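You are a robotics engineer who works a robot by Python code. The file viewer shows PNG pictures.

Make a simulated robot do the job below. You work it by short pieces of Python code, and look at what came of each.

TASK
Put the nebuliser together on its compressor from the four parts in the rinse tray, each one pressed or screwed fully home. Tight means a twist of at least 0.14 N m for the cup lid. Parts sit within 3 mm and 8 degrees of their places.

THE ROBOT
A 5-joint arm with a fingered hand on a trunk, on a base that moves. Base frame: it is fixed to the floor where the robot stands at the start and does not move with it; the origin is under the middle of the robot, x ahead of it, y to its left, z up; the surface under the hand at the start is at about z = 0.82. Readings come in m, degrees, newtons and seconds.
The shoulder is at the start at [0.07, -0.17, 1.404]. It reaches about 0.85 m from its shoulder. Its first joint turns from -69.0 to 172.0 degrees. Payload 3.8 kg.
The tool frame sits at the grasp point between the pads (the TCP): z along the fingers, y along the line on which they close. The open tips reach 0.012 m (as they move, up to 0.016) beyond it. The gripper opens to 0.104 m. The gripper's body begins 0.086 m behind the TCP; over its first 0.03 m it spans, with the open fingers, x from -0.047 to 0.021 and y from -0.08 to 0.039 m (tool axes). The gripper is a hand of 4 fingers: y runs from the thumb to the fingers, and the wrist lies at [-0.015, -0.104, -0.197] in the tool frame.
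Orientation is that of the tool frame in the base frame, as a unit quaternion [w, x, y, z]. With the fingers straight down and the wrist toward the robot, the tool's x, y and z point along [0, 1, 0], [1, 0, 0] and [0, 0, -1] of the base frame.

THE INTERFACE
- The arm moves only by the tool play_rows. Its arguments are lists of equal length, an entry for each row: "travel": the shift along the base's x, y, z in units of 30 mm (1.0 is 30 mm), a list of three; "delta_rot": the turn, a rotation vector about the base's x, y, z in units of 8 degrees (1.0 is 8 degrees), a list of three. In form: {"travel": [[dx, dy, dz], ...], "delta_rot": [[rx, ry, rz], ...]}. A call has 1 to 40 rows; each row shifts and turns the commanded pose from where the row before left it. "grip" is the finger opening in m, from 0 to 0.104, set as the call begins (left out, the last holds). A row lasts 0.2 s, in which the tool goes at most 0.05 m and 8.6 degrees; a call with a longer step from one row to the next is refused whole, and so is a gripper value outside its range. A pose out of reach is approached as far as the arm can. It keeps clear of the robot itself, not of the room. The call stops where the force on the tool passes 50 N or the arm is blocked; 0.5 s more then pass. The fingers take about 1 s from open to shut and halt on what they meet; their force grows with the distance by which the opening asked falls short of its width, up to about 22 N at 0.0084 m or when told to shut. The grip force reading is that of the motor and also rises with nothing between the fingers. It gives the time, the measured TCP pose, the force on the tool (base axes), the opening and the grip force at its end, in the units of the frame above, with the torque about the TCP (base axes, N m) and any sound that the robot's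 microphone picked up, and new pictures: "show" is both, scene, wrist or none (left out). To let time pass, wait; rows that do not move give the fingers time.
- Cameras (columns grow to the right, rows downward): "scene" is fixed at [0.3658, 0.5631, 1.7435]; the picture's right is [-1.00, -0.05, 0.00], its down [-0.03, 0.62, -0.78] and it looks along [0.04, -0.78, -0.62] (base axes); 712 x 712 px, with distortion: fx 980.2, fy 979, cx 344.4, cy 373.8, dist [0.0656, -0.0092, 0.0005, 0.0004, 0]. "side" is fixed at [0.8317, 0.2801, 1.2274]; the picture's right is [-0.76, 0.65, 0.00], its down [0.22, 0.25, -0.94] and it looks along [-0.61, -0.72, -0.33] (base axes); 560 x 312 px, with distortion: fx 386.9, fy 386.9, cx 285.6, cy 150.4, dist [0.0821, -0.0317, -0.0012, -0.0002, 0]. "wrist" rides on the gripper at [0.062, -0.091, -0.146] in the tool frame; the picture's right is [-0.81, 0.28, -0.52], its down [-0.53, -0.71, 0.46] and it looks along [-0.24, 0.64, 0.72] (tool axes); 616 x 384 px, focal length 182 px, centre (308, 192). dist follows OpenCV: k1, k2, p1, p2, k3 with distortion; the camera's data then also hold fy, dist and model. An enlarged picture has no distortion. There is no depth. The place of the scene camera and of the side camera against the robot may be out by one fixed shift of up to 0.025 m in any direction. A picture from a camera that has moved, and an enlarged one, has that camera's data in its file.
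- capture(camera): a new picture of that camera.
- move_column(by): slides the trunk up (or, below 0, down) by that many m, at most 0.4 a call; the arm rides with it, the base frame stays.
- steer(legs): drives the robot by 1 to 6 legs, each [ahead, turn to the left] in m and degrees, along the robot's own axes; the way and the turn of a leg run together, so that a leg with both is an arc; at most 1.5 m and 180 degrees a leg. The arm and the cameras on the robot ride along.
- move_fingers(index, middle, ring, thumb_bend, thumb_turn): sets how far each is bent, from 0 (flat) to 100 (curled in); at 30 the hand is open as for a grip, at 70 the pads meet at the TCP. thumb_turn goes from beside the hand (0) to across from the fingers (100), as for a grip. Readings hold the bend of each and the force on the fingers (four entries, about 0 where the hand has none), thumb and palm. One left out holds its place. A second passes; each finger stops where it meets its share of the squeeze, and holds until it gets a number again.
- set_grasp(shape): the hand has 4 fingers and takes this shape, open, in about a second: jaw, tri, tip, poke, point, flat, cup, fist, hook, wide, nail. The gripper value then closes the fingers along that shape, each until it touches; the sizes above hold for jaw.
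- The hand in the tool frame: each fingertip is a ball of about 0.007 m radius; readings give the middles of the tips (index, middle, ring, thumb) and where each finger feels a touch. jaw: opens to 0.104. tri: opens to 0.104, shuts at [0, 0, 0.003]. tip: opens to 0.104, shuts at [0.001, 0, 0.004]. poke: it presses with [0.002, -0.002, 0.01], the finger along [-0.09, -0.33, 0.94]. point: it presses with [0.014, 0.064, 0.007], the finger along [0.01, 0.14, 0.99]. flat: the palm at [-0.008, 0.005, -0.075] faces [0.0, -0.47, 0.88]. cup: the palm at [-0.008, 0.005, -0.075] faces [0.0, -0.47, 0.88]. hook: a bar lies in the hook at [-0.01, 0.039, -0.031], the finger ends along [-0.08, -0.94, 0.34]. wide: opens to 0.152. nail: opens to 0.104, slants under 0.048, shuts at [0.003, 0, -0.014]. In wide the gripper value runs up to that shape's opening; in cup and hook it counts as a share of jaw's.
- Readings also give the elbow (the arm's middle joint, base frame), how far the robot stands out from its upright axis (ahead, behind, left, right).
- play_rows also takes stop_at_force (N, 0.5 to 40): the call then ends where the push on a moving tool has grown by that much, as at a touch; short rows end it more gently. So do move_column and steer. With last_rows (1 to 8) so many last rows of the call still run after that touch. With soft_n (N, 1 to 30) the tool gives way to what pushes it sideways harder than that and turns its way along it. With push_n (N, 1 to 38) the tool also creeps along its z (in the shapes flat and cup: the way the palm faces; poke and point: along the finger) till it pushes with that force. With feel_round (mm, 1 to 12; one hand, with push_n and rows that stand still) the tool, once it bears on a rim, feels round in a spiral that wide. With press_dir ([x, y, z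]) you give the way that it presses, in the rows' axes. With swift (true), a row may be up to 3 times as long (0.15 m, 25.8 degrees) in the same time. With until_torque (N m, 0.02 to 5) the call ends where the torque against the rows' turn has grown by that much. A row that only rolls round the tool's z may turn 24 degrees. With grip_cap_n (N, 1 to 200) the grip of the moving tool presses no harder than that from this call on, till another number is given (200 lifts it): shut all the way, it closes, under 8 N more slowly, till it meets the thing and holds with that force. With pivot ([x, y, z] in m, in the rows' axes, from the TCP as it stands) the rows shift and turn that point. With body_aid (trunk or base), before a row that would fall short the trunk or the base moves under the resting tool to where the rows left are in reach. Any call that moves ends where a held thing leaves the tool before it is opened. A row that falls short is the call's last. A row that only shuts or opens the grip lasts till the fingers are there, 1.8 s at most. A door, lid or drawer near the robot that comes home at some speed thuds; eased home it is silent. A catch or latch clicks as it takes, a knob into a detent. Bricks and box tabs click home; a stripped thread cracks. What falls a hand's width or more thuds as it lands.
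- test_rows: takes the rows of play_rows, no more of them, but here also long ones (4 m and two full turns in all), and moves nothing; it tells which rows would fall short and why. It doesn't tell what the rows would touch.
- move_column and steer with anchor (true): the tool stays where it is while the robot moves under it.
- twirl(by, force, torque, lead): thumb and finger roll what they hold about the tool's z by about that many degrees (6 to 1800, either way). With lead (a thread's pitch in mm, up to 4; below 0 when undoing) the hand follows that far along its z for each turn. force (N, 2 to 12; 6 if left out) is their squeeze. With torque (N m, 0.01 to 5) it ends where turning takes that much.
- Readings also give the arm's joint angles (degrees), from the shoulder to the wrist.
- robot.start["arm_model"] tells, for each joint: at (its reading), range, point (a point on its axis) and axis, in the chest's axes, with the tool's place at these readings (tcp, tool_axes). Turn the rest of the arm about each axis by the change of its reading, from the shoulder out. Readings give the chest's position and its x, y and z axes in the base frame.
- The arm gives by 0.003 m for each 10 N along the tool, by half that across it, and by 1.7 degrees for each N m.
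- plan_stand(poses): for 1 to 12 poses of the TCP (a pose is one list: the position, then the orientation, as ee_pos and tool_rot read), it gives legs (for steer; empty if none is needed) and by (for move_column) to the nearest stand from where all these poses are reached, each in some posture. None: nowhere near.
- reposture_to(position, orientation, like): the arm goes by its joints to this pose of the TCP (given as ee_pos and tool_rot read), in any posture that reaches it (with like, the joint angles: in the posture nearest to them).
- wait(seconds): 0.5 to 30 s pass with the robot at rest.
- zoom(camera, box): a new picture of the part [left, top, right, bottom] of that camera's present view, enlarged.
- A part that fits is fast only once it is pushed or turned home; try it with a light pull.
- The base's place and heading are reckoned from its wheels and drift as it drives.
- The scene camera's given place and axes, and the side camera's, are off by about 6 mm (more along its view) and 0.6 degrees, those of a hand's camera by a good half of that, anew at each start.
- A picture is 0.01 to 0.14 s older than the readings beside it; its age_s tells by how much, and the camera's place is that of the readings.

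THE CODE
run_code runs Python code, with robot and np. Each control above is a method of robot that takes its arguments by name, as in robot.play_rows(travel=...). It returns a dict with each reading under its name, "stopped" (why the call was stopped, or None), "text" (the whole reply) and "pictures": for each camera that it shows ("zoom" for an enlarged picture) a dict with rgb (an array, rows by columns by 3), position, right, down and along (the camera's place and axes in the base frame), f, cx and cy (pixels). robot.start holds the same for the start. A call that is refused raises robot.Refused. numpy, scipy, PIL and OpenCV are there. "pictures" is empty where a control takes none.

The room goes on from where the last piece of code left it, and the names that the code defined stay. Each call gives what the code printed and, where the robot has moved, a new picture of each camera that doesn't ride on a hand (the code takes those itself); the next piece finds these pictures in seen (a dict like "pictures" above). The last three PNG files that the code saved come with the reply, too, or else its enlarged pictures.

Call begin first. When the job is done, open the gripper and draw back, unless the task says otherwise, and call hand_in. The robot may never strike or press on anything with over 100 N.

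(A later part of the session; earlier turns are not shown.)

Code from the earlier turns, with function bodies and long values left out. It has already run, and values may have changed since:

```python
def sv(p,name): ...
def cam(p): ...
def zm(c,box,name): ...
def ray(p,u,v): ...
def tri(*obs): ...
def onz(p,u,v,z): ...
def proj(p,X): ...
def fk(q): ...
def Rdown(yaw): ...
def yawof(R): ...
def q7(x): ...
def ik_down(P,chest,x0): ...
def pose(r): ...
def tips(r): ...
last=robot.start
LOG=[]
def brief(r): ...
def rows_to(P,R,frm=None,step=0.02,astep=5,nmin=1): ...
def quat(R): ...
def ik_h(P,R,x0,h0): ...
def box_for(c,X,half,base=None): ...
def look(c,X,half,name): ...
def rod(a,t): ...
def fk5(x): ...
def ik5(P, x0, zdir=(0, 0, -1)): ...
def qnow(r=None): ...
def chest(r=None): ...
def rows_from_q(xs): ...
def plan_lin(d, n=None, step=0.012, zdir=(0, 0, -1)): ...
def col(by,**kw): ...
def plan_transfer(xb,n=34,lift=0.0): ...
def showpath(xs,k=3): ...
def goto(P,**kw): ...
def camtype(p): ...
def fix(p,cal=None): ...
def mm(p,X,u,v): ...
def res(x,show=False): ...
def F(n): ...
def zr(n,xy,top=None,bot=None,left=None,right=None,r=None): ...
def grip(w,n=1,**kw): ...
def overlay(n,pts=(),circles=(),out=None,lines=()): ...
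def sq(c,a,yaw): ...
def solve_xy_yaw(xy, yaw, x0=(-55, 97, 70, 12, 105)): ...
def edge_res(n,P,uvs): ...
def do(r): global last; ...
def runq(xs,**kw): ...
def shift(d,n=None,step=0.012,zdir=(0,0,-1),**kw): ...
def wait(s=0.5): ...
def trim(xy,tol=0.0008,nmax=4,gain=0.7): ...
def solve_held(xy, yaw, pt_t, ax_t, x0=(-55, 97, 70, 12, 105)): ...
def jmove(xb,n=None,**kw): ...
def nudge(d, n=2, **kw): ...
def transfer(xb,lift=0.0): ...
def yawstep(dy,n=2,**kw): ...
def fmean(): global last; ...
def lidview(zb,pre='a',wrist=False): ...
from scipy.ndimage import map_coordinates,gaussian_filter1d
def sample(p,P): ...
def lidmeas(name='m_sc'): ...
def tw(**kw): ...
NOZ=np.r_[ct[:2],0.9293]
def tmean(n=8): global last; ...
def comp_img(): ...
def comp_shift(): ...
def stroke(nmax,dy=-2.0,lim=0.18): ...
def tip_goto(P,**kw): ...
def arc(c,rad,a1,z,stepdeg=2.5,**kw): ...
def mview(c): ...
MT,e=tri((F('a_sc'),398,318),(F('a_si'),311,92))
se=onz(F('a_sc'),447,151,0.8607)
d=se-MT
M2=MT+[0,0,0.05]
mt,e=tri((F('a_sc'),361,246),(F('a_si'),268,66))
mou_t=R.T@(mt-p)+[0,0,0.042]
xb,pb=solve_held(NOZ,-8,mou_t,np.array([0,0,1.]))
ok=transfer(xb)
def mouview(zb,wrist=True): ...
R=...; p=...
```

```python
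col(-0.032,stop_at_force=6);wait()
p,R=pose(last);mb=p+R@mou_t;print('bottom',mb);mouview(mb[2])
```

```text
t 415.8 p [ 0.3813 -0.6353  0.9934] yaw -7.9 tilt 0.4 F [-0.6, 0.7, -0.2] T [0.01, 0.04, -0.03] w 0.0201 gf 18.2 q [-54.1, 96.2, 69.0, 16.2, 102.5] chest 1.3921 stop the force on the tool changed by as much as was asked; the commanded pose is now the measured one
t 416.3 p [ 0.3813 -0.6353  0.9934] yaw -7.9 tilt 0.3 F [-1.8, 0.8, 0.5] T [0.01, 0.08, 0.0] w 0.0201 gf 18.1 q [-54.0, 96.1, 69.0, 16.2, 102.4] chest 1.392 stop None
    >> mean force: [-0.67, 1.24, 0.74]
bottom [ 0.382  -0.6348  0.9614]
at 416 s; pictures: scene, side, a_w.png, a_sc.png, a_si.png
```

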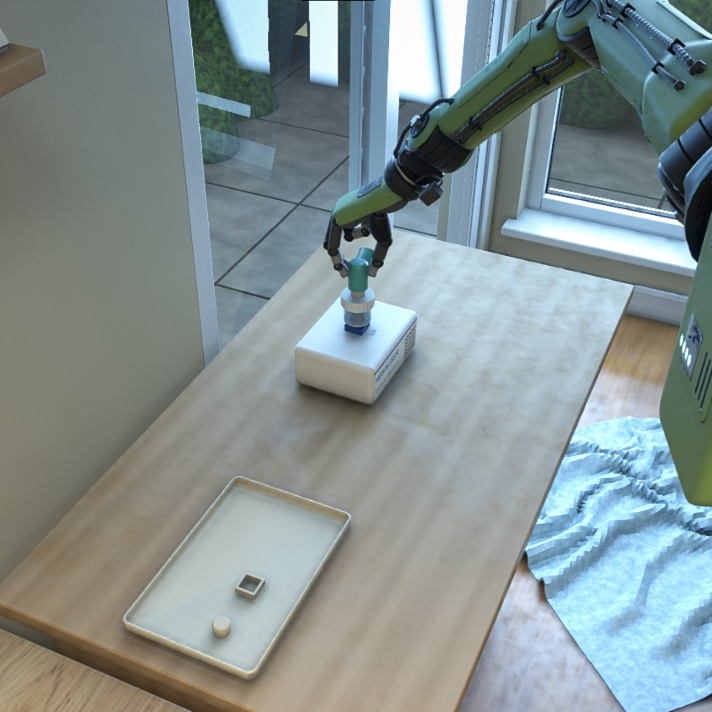

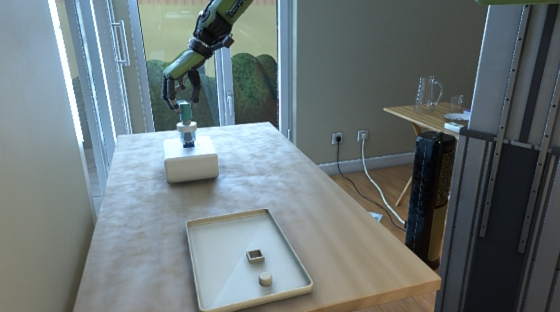

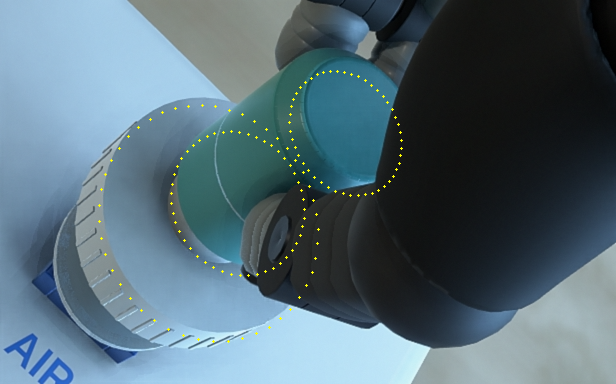

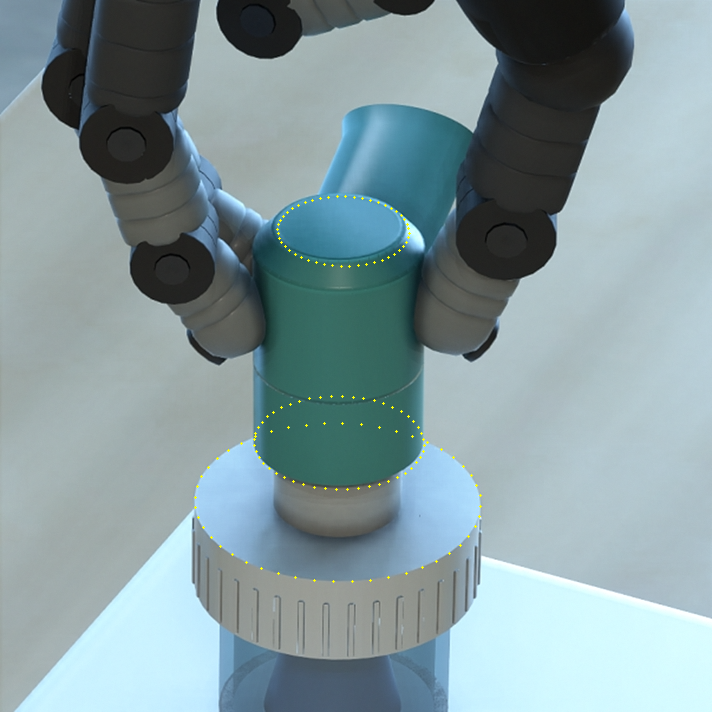

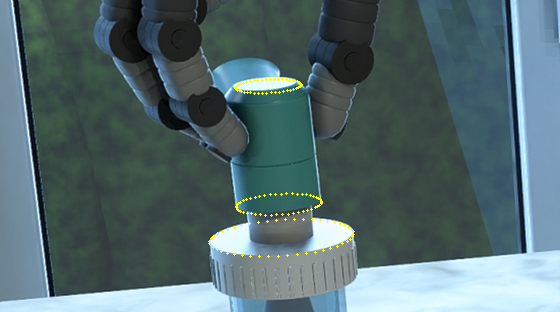

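```python
grip(0.0,n=2,grip_cap_n=22)
for k in range(7):
    col(-0.002);wait()
    f=last['mean force']
    if f[2]>15 or np.hypot(f[0],f[1])>6 or any('heard' in r['text'] for r in LOG[-2:]): break
p,R=pose(last);mb=p+R@mou_t;print('bottom',mb);mouview(mb[2]);comp_shift()
```

```text
t 416.8 p [ 0.3814 -0.6356  0.9934] yaw -8.0 tilt 0.3 F [-0.9, 0.2, -1.0] T [0.0, 0.04, -0.05] w 0.0197 gf 21.9 q [-54.0, 96.1, 69.0, 16.1, 102.5] chest 1.3921 stop None
    >> mean force: [-0.99, 0.75, 0.24]
   tips [[0.0088, 0.0173, 0.0027], [-0.0077, 0.0167, 0.0033], [-0.0253, -0.0036, -0.0652], [-0.0003, -0.0187, 0.0034]] ff [11.4, 11.5, 0.1, 0.0, 20.6, 0.0] bend [63.0, 63.0, 100.0, 61.0, 100.0]
t 417.4 p [ 0.3816 -0.6355  0.9932] yaw -7.8 tilt 0.2 F [-1.5, 1.0, 3.4] T [0.02, 0.04, 0.02] w 0.0198 gf 22.2 q [-54.0, 96.2, 68.9, 16.2, 102.5] chest 1.3897 stop None
t 417.9 p [ 0.3816 -0.6355  0.9932] yaw -7.8 tilt 0.2 F [-0.2, 0.7, 2.8] T [-0.02, 0.06, -0.02] w 0.0198 gf 21.9 q [-54.0, 96.2, 68.9, 16.2, 102.5] chest 1.3898 stop None
    >> mean force: [-0.8, 1.13, 3.05]
t 418.6 p [ 0.3833 -0.6363  0.993 ] yaw -7.8 tilt 0.3 F [-3.0, 0.6, 8.8] T [0.02, 0.06, -0.01] w 0.02 gf 21.9 q [-54.0, 96.4, 68.7, 16.4, 102.7] chest 1.3867 stop None
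t 419.1 p [ 0.3831 -0.6361  0.9928] yaw -7.8 tilt 0.2 F [-2.9, 1.8, 7.5] T [0.0, 0.06, 0.04] w 0.0206 gf 22.3 q [-54.1, 96.4, 68.7, 16.5, 102.7] chest 1.3868 stop None
    >> mean force: [-2.65, 1.54, 7.76]
t 419.6 p [ 0.3831 -0.6356  0.9917] yaw -7.8 tilt 0.2 F [-3.0, 0.9, 7.4] T [0.0, 0.08, 0.0] w 0.0206 gf 21.8 q [-54.1, 96.4, 68.7, 16.4, 102.7] chest 1.3853 stop None
t 420.1 p [ 0.3831 -0.6357  0.9915] yaw -7.8 tilt 0.2 F [-2.7, 1.1, 6.0] T [0.04, 0.04, -0.02] w 0.0206 gf 21.6 q [-54.1, 96.4, 68.7, 16.4, 102.7] chest 1.3855 stop None
    >> mean force: [-2.44, 1.64, 6.94]
t 420.7 p [ 0.3825 -0.6361  0.9877] yaw -7.8 tilt 0.2 F [-2.9, 1.3, 7.5] T [0.05, 0.07, 0.02] w 0.0206 gf 22.0 q [-54.1, 96.4, 68.8, 16.4, 102.7] chest 1.3839 stop None
    >> heard: snap
t 421.2 p [ 0.3824 -0.6361  0.9878] yaw -7.8 tilt 0.2 F [-2.6, 1.4, 6.6] T [0.01, 0.07, 0.0] w 0.0206 gf 22.6 q [-54.1, 96.4, 68.8, 16.4, 102.6] chest 1.3841 stop None
    >> mean force: [-2.78, 1.51, 6.19]
bottom [ 0.3831 -0.6356  0.9558]
   compressor shift px [(0, 0), (0, 0), (0, 0)]
at 421 s; pictures: scene, side, a_w.png, a_sc.png, a_si.png
```

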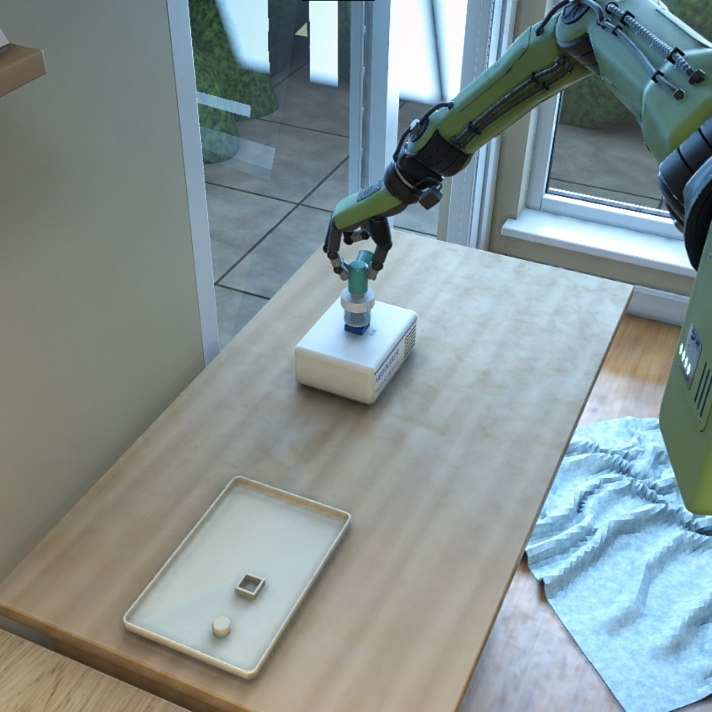

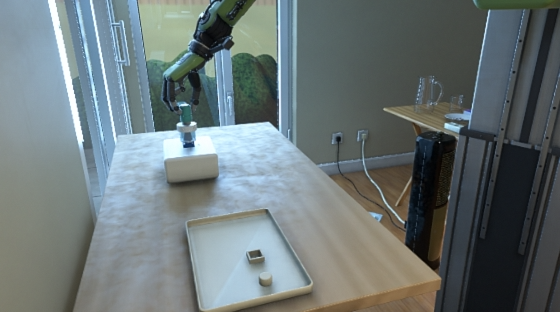

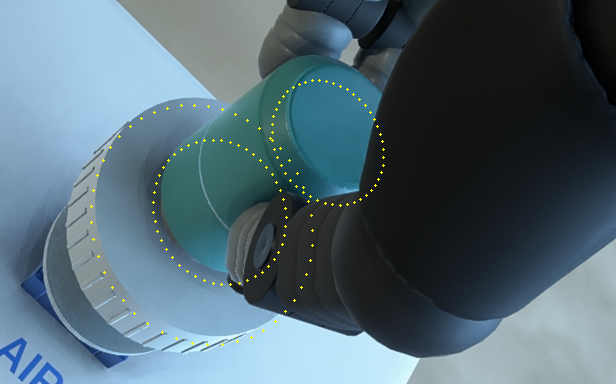

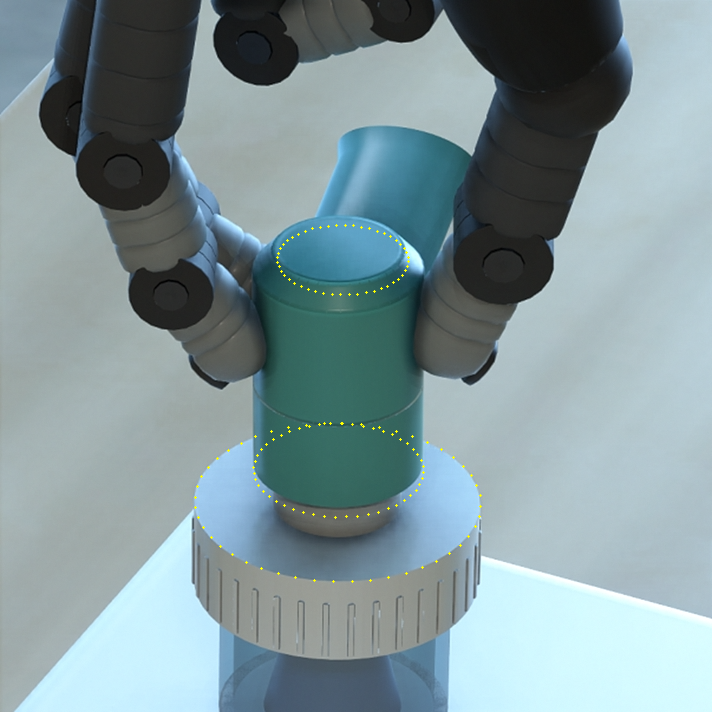

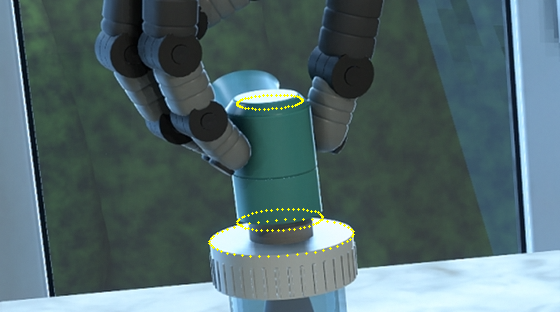

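```python
def mbot():
    p=fix(look('scene',NOZ+[0,0,0.05],42,'m_sc'))
    zs=np.arange(0.953,0.966,0.00005);an=np.radians(np.linspace(75,105,31))
    P=np.stack([NOZ[0]+0.0145*np.cos(an)[None]+0*zs[:,None],NOZ[1]+0.0145*np.sin(an)[None]+0*zs[:,None],zs[:,None]+0*an[None]],-1)
    s=sample(p,P);g=gaussian_filter1d((s[...,1]-s[...,0]).mean(1),3,order=1);print('   mouthpiece bottom z %.5f'%zs[np.argmax(g)])
mbot()
col(-0.0025);wait();mbot()
for k in range(8):
    col(0.0015);wait()
    if last['mean force'][2]<-2: break
mbot()
```

```text
mouthpiece bottom z 0.95780
t 421.9 p [ 0.3826 -0.6361  0.9872] yaw -7.8 tilt 0.3 F [-2.9, 1.8, 12.6] T [0.02, 0.07, 0.03] w 0.0206 gf 22.2 q [-54.0, 96.5, 68.6, 16.6, 102.8] chest 1.3827 stop None
t 422.4 p [ 0.3827 -0.6341  0.9871] yaw -7.8 tilt 0.3 F [-4.5, 1.4, 13.3] T [0.03, 0.06, 0.01] w 0.0206 gf 21.9 q [-54.1, 96.6, 68.6, 16.6, 102.8] chest 1.3827 stop None
    >> mean force: [-4.54, 1.46, 13.39]
   mouthpiece bottom z 0.95755
t 422.8 p [ 0.3828 -0.6342  0.9873] yaw -7.7 tilt 0.3 F [-4.8, 2.4, 9.8] T [0.05, 0.07, 0.03] w 0.0209 gf 21.9 q [-54.1, 96.6, 68.4, 16.9, 102.9] chest 1.3827 stop None
t 423.3 p [ 0.3828 -0.6342  0.9873] yaw -7.7 tilt 0.3 F [-3.9, 2.9, 10.4] T [0.0, 0.1, 0.01] w 0.0209 gf 21.6 q [-54.1, 96.6, 68.4, 17.0, 102.9] chest 1.3827 stop None
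    >> mean force: [-5.09, 2.83, 10.64]
t 423.9 p [ 0.3823 -0.6362  0.989 ] yaw -7.7 tilt 0.2 F [-2.5, 0.9, 6.2] T [-0.03, -0.01, 0.0] w 0.0197 gf 21.7 q [-54.0, 96.4, 68.7, 16.6, 102.6] chest 1.3828 stop None
t 424.4 p [ 0.3824 -0.6362  0.9889] yaw -7.7 tilt 0.3 F [-3.1, 0.7, 6.2] T [0.08, 0.01, 0.02] w 0.0197 gf 22.3 q [-54.0, 96.4, 68.7, 16.6, 102.6] chest 1.3827 stop None
    >> mean force: [-3.32, 1.48, 6.95]
t 425.0 p [ 0.3822 -0.6362  0.9891] yaw -7.7 tilt 0.2 F [-2.4, 0.6, 3.7] T [-0.03, -0.04, 0.05] w 0.0196 gf 22.2 q [-54.0, 96.2, 68.8, 16.3, 102.5] chest 1.3842 stop None
t 425.5 p [ 0.3822 -0.6362  0.9891] yaw -7.7 tilt 0.3 F [-2.5, 0.6, 4.4] T [-0.02, 0.01, 0.04] w 0.0196 gf 21.9 q [-54.0, 96.2, 68.8, 16.3, 102.4] chest 1.3841 stop None
    >> mean force: [-2.21, 1.18, 4.25]
t 426.0 p [ 0.3821 -0.6363  0.9894] yaw -7.7 tilt 0.3 F [-2.5, 1.7, 1.5] T [0.01, 0.0, 0.0] w 0.0196 gf 22.2 q [-54.0, 96.1, 68.9, 16.4, 102.4] chest 1.3875 stop None
t 426.5 p [ 0.3821 -0.6363  0.9895] yaw -7.7 tilt 0.2 F [-1.6, 1.6, -0.5] T [-0.03, -0.01, -0.01] w 0.0196 gf 21.6 q [-53.9, 96.1, 68.8, 16.4, 102.4] chest 1.3874 stop None
    >> mean force: [-1.42, 1.4, 0.21]
t 427.1 p [ 0.3825 -0.6353  0.9894] yaw -7.7 tilt 0.2 F [-0.8, 2.3, -2.0] T [0.01, -0.01, 0.0] w 0.0194 gf 22.0 q [-53.9, 96.0, 68.9, 16.3, 102.3] chest 1.3872 stop None
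t 427.6 p [ 0.3824 -0.6353  0.9895] yaw -7.7 tilt 0.2 F [-0.7, 1.5, -4.2] T [-0.01, -0.02, 0.02] w 0.0193 gf 22.4 q [-53.9, 96.0, 68.9, 16.4, 102.3] chest 1.3871 stop None
    >> mean force: [-0.56, 1.52, -3.55]
   mouthpiece bottom z 0.95780
at 428 s; pictures: scene, side, m_sc.png
```

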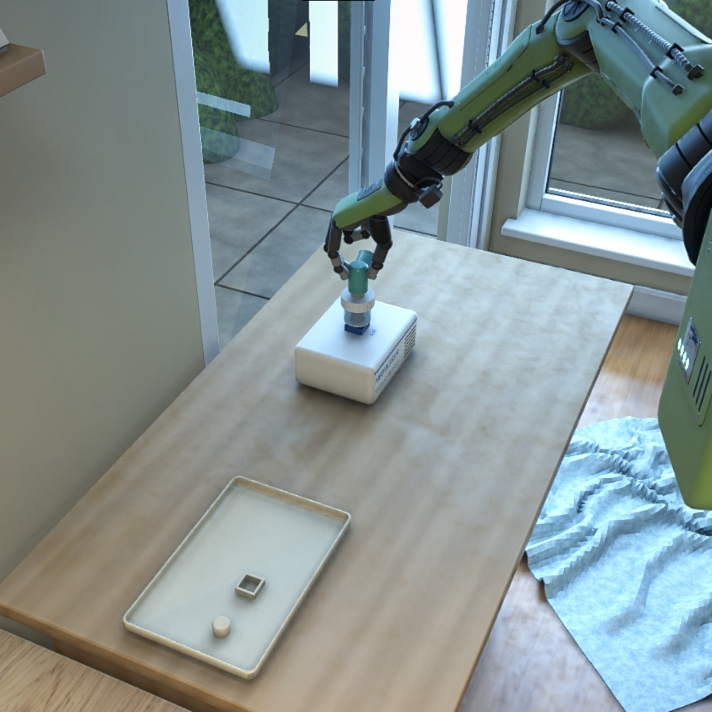

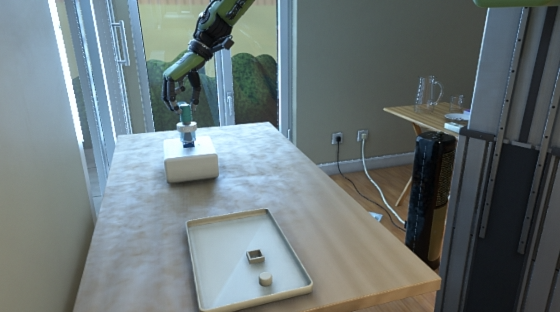

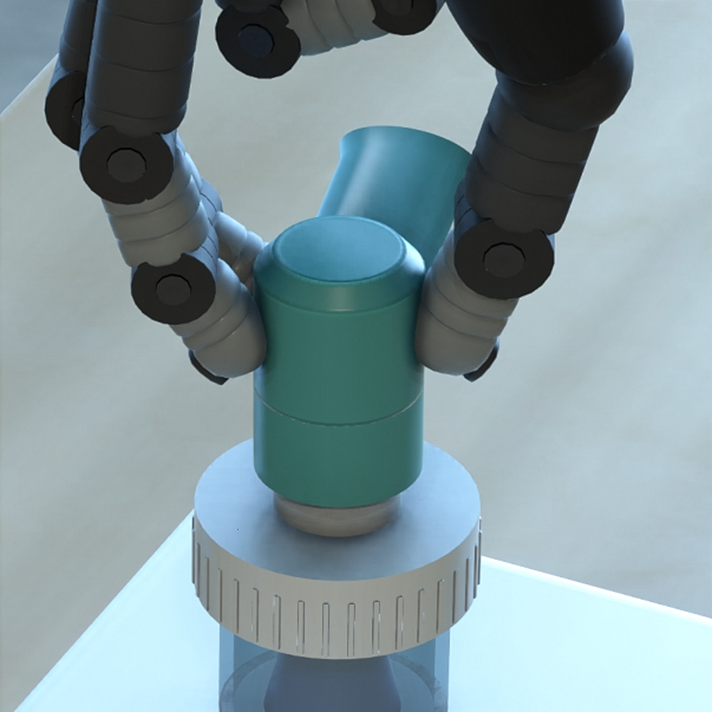

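```python
col(-0.0015)
grip(0.038,n=3);grip(0.06)
col(1.478-chest()[2])
grip(0.104,grip_cap_n=200)
shift([0.0,0.0,0.03],n=8)
wait(2)
mbot();zb,_=lidmeas();comp_shift()
look('scene',NOZ+[0,0,0.025],55,'e_sc');look('side',NOZ+[0,0,0.025],52,'e_si');look('wrist',NOZ+[0,0,0.03],52,'e_w');
print([l for r in LOG for l in r['text'].split('\n') if l.startswith('heard')])
print(max(np.linalg.norm(r['wrist_force']) for r in LOG))
```

```text
t 428.0 p [ 0.3824 -0.6354  0.9894] yaw -8.0 tilt 0.2 F [-0.5, 1.7, -1.9] T [0.0, -0.02, 0.02] w 0.0193 gf 21.8 q [-53.9, 96.0, 69.0, 16.0, 102.2] chest 1.3872 stop None
t 429.6 p [ 0.3822 -0.6356  0.9895] yaw -8.0 tilt 0.2 F [-0.2, 0.4, 0.1] T [0.04, -0.03, 0.03] w 0.0378 gf 0.1 q [-54.0, 96.1, 69.0, 16.1, 102.3] chest 1.3871 stop None
    >> mean force: [0.02, 0.44, -0.29]
   tips [[0.0086, 0.0262, 0.0037], [-0.0084, 0.0254, 0.0041], [-0.025, -0.0073, -0.0554], [0.0003, -0.0272, 0.003]] ff [0.0, 0.0, 0.0, 0.1, 0.1, 0.1] bend [56.0, 55.0, 95.0, 56.0, 100.0]
t 430.4 p [ 0.3823 -0.6356  0.9895] yaw -8.0 tilt 0.2 F [-0.1, 1.0, 0.7] T [0.0, 0.01, 0.0] w 0.0589 gf 0.2 q [-54.0, 96.1, 69.0, 16.1, 102.3] chest 1.3871 stop None
    >> mean force: [-0.24, 0.11, -0.14]
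   tips [[0.009, 0.0369, 0.0034], [-0.0082, 0.0372, 0.0037], [-0.025, -0.0073, -0.0554], [0.0, -0.0374, 0.0028]] ff [0.0, 0.1, 0.0, 0.0, 0.0, 0.1] bend [47.0, 47.0, 95.0, 47.0, 100.0]
t 432.0 p [ 0.3812 -0.6357  1.0797] yaw -8.0 tilt 0.2 F [0.4, 0.1, 0.1] T [0.02, 0.02, 0.01] w 0.0589 gf 0.0 q [-54.0, 96.1, 69.0, 16.1, 102.4] chest 1.4769 stop None
t 437.2 p [ 0.3815 -0.6356  1.0802] yaw -8.0 tilt 0.2 F [-0.9, 0.2, 0.7] T [0.01, 0.0, 0.0] w 0.0961 gf 0.0 q [-54.0, 96.2, 69.0, 16.1, 102.5] chest 1.4769 stop None
    >> mean force: [-0.03, -0.08, -0.17]
   tips [[0.0082, 0.0569, 0.004], [-0.0081, 0.059, 0.0038], [-0.025, -0.0073, -0.0554], [0.0005, -0.0595, 0.0012]] ff [0.0, 0.0, 0.0, 0.1, 0.0, 0.0] bend [31.0, 30.0, 95.0, 35.0, 98.0]
t 439.2 p [ 0.3822 -0.6378  1.1099] yaw 9.6 tilt 0.4 F [0.4, 0.2, -0.5] T [0.02, -0.03, -0.02] w 0.0961 gf 0.1 q [-52.8, 97.5, 61.2, 34.3, 89.7] chest 1.4769 stop None
t 441.3 p [ 0.3812 -0.6369  1.1105] yaw 9.7 tilt 0.2 F [-0.1, 0.0, -1.2] T [0.03, 0.02, -0.01] w 0.0961 gf 0.1 q [-52.8, 97.5, 61.1, 34.6, 89.7] chest 1.4769 stop None
    >> mean force: [0.03, 0.04, -0.01]
   mouthpiece bottom z 0.95775
   lid bottom z 0.93335 rib phase 7.60
   compressor shift px [(0, 0), (0, 0), (0, 0)]
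['heard: snap', 'heard: snap']
15.93925970677434
at 444 s; pictures: scene, side, e_sc.png, e_si.png, e_w.png
```

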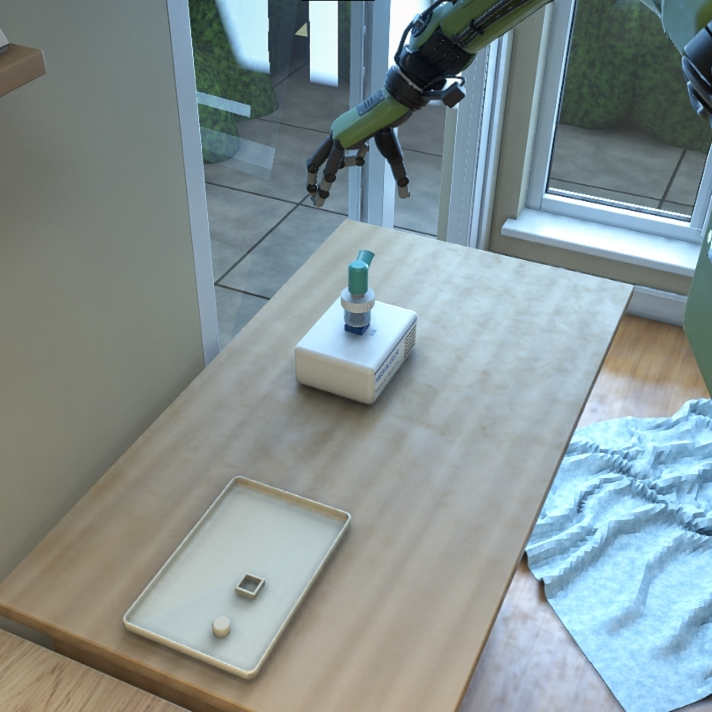

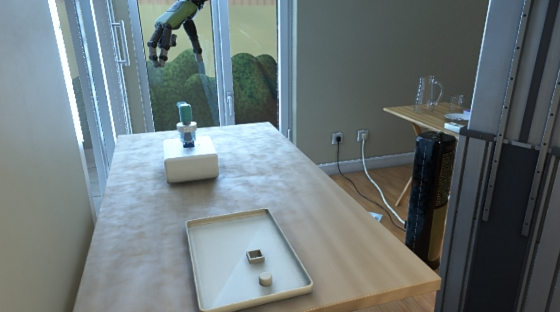

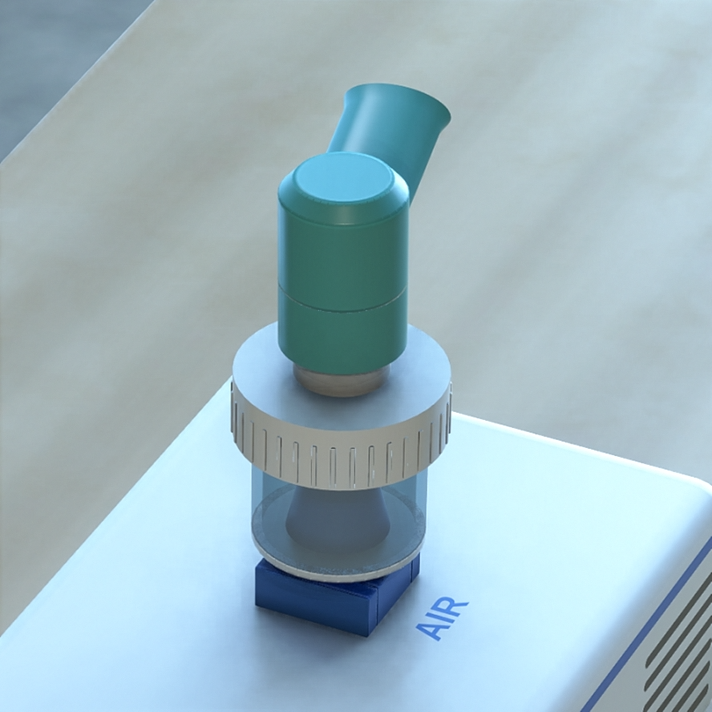

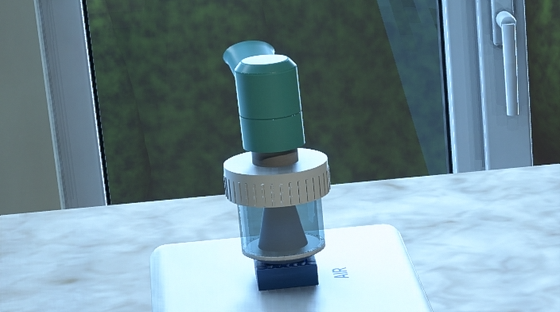

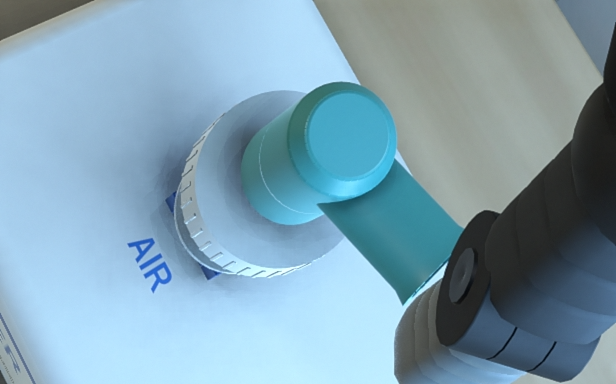

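```python
zr('e_sc',NOZ[:2],bot=(337,583),r=0.020);zr('cup_sc',[0.3829,-0.6351],bot=(334,560),r=0.020)
zr('e_sc',NOZ[:2],bot=(338,551),r=0.0118)
print('mouthpiece top',tri((F('e_sc'),344,177),(F('e_si'),265,59)),'axis',NOZ[:2])
```

```text
e_sc {'z_near': np.float64(0.905)}
cup_sc {'z_near': np.float64(0.9054)}
e_sc {'z_near': np.float64(0.908)}
mouthpiece top (array([ 0.3824, -0.6346,  1.    ]), [0.1, 0.1]) axis [ 0.3819 -0.6346]
at 444 s; pictures: none, as the robot has not moved
```

Request:
hand_in()

```text
Handed in.
```

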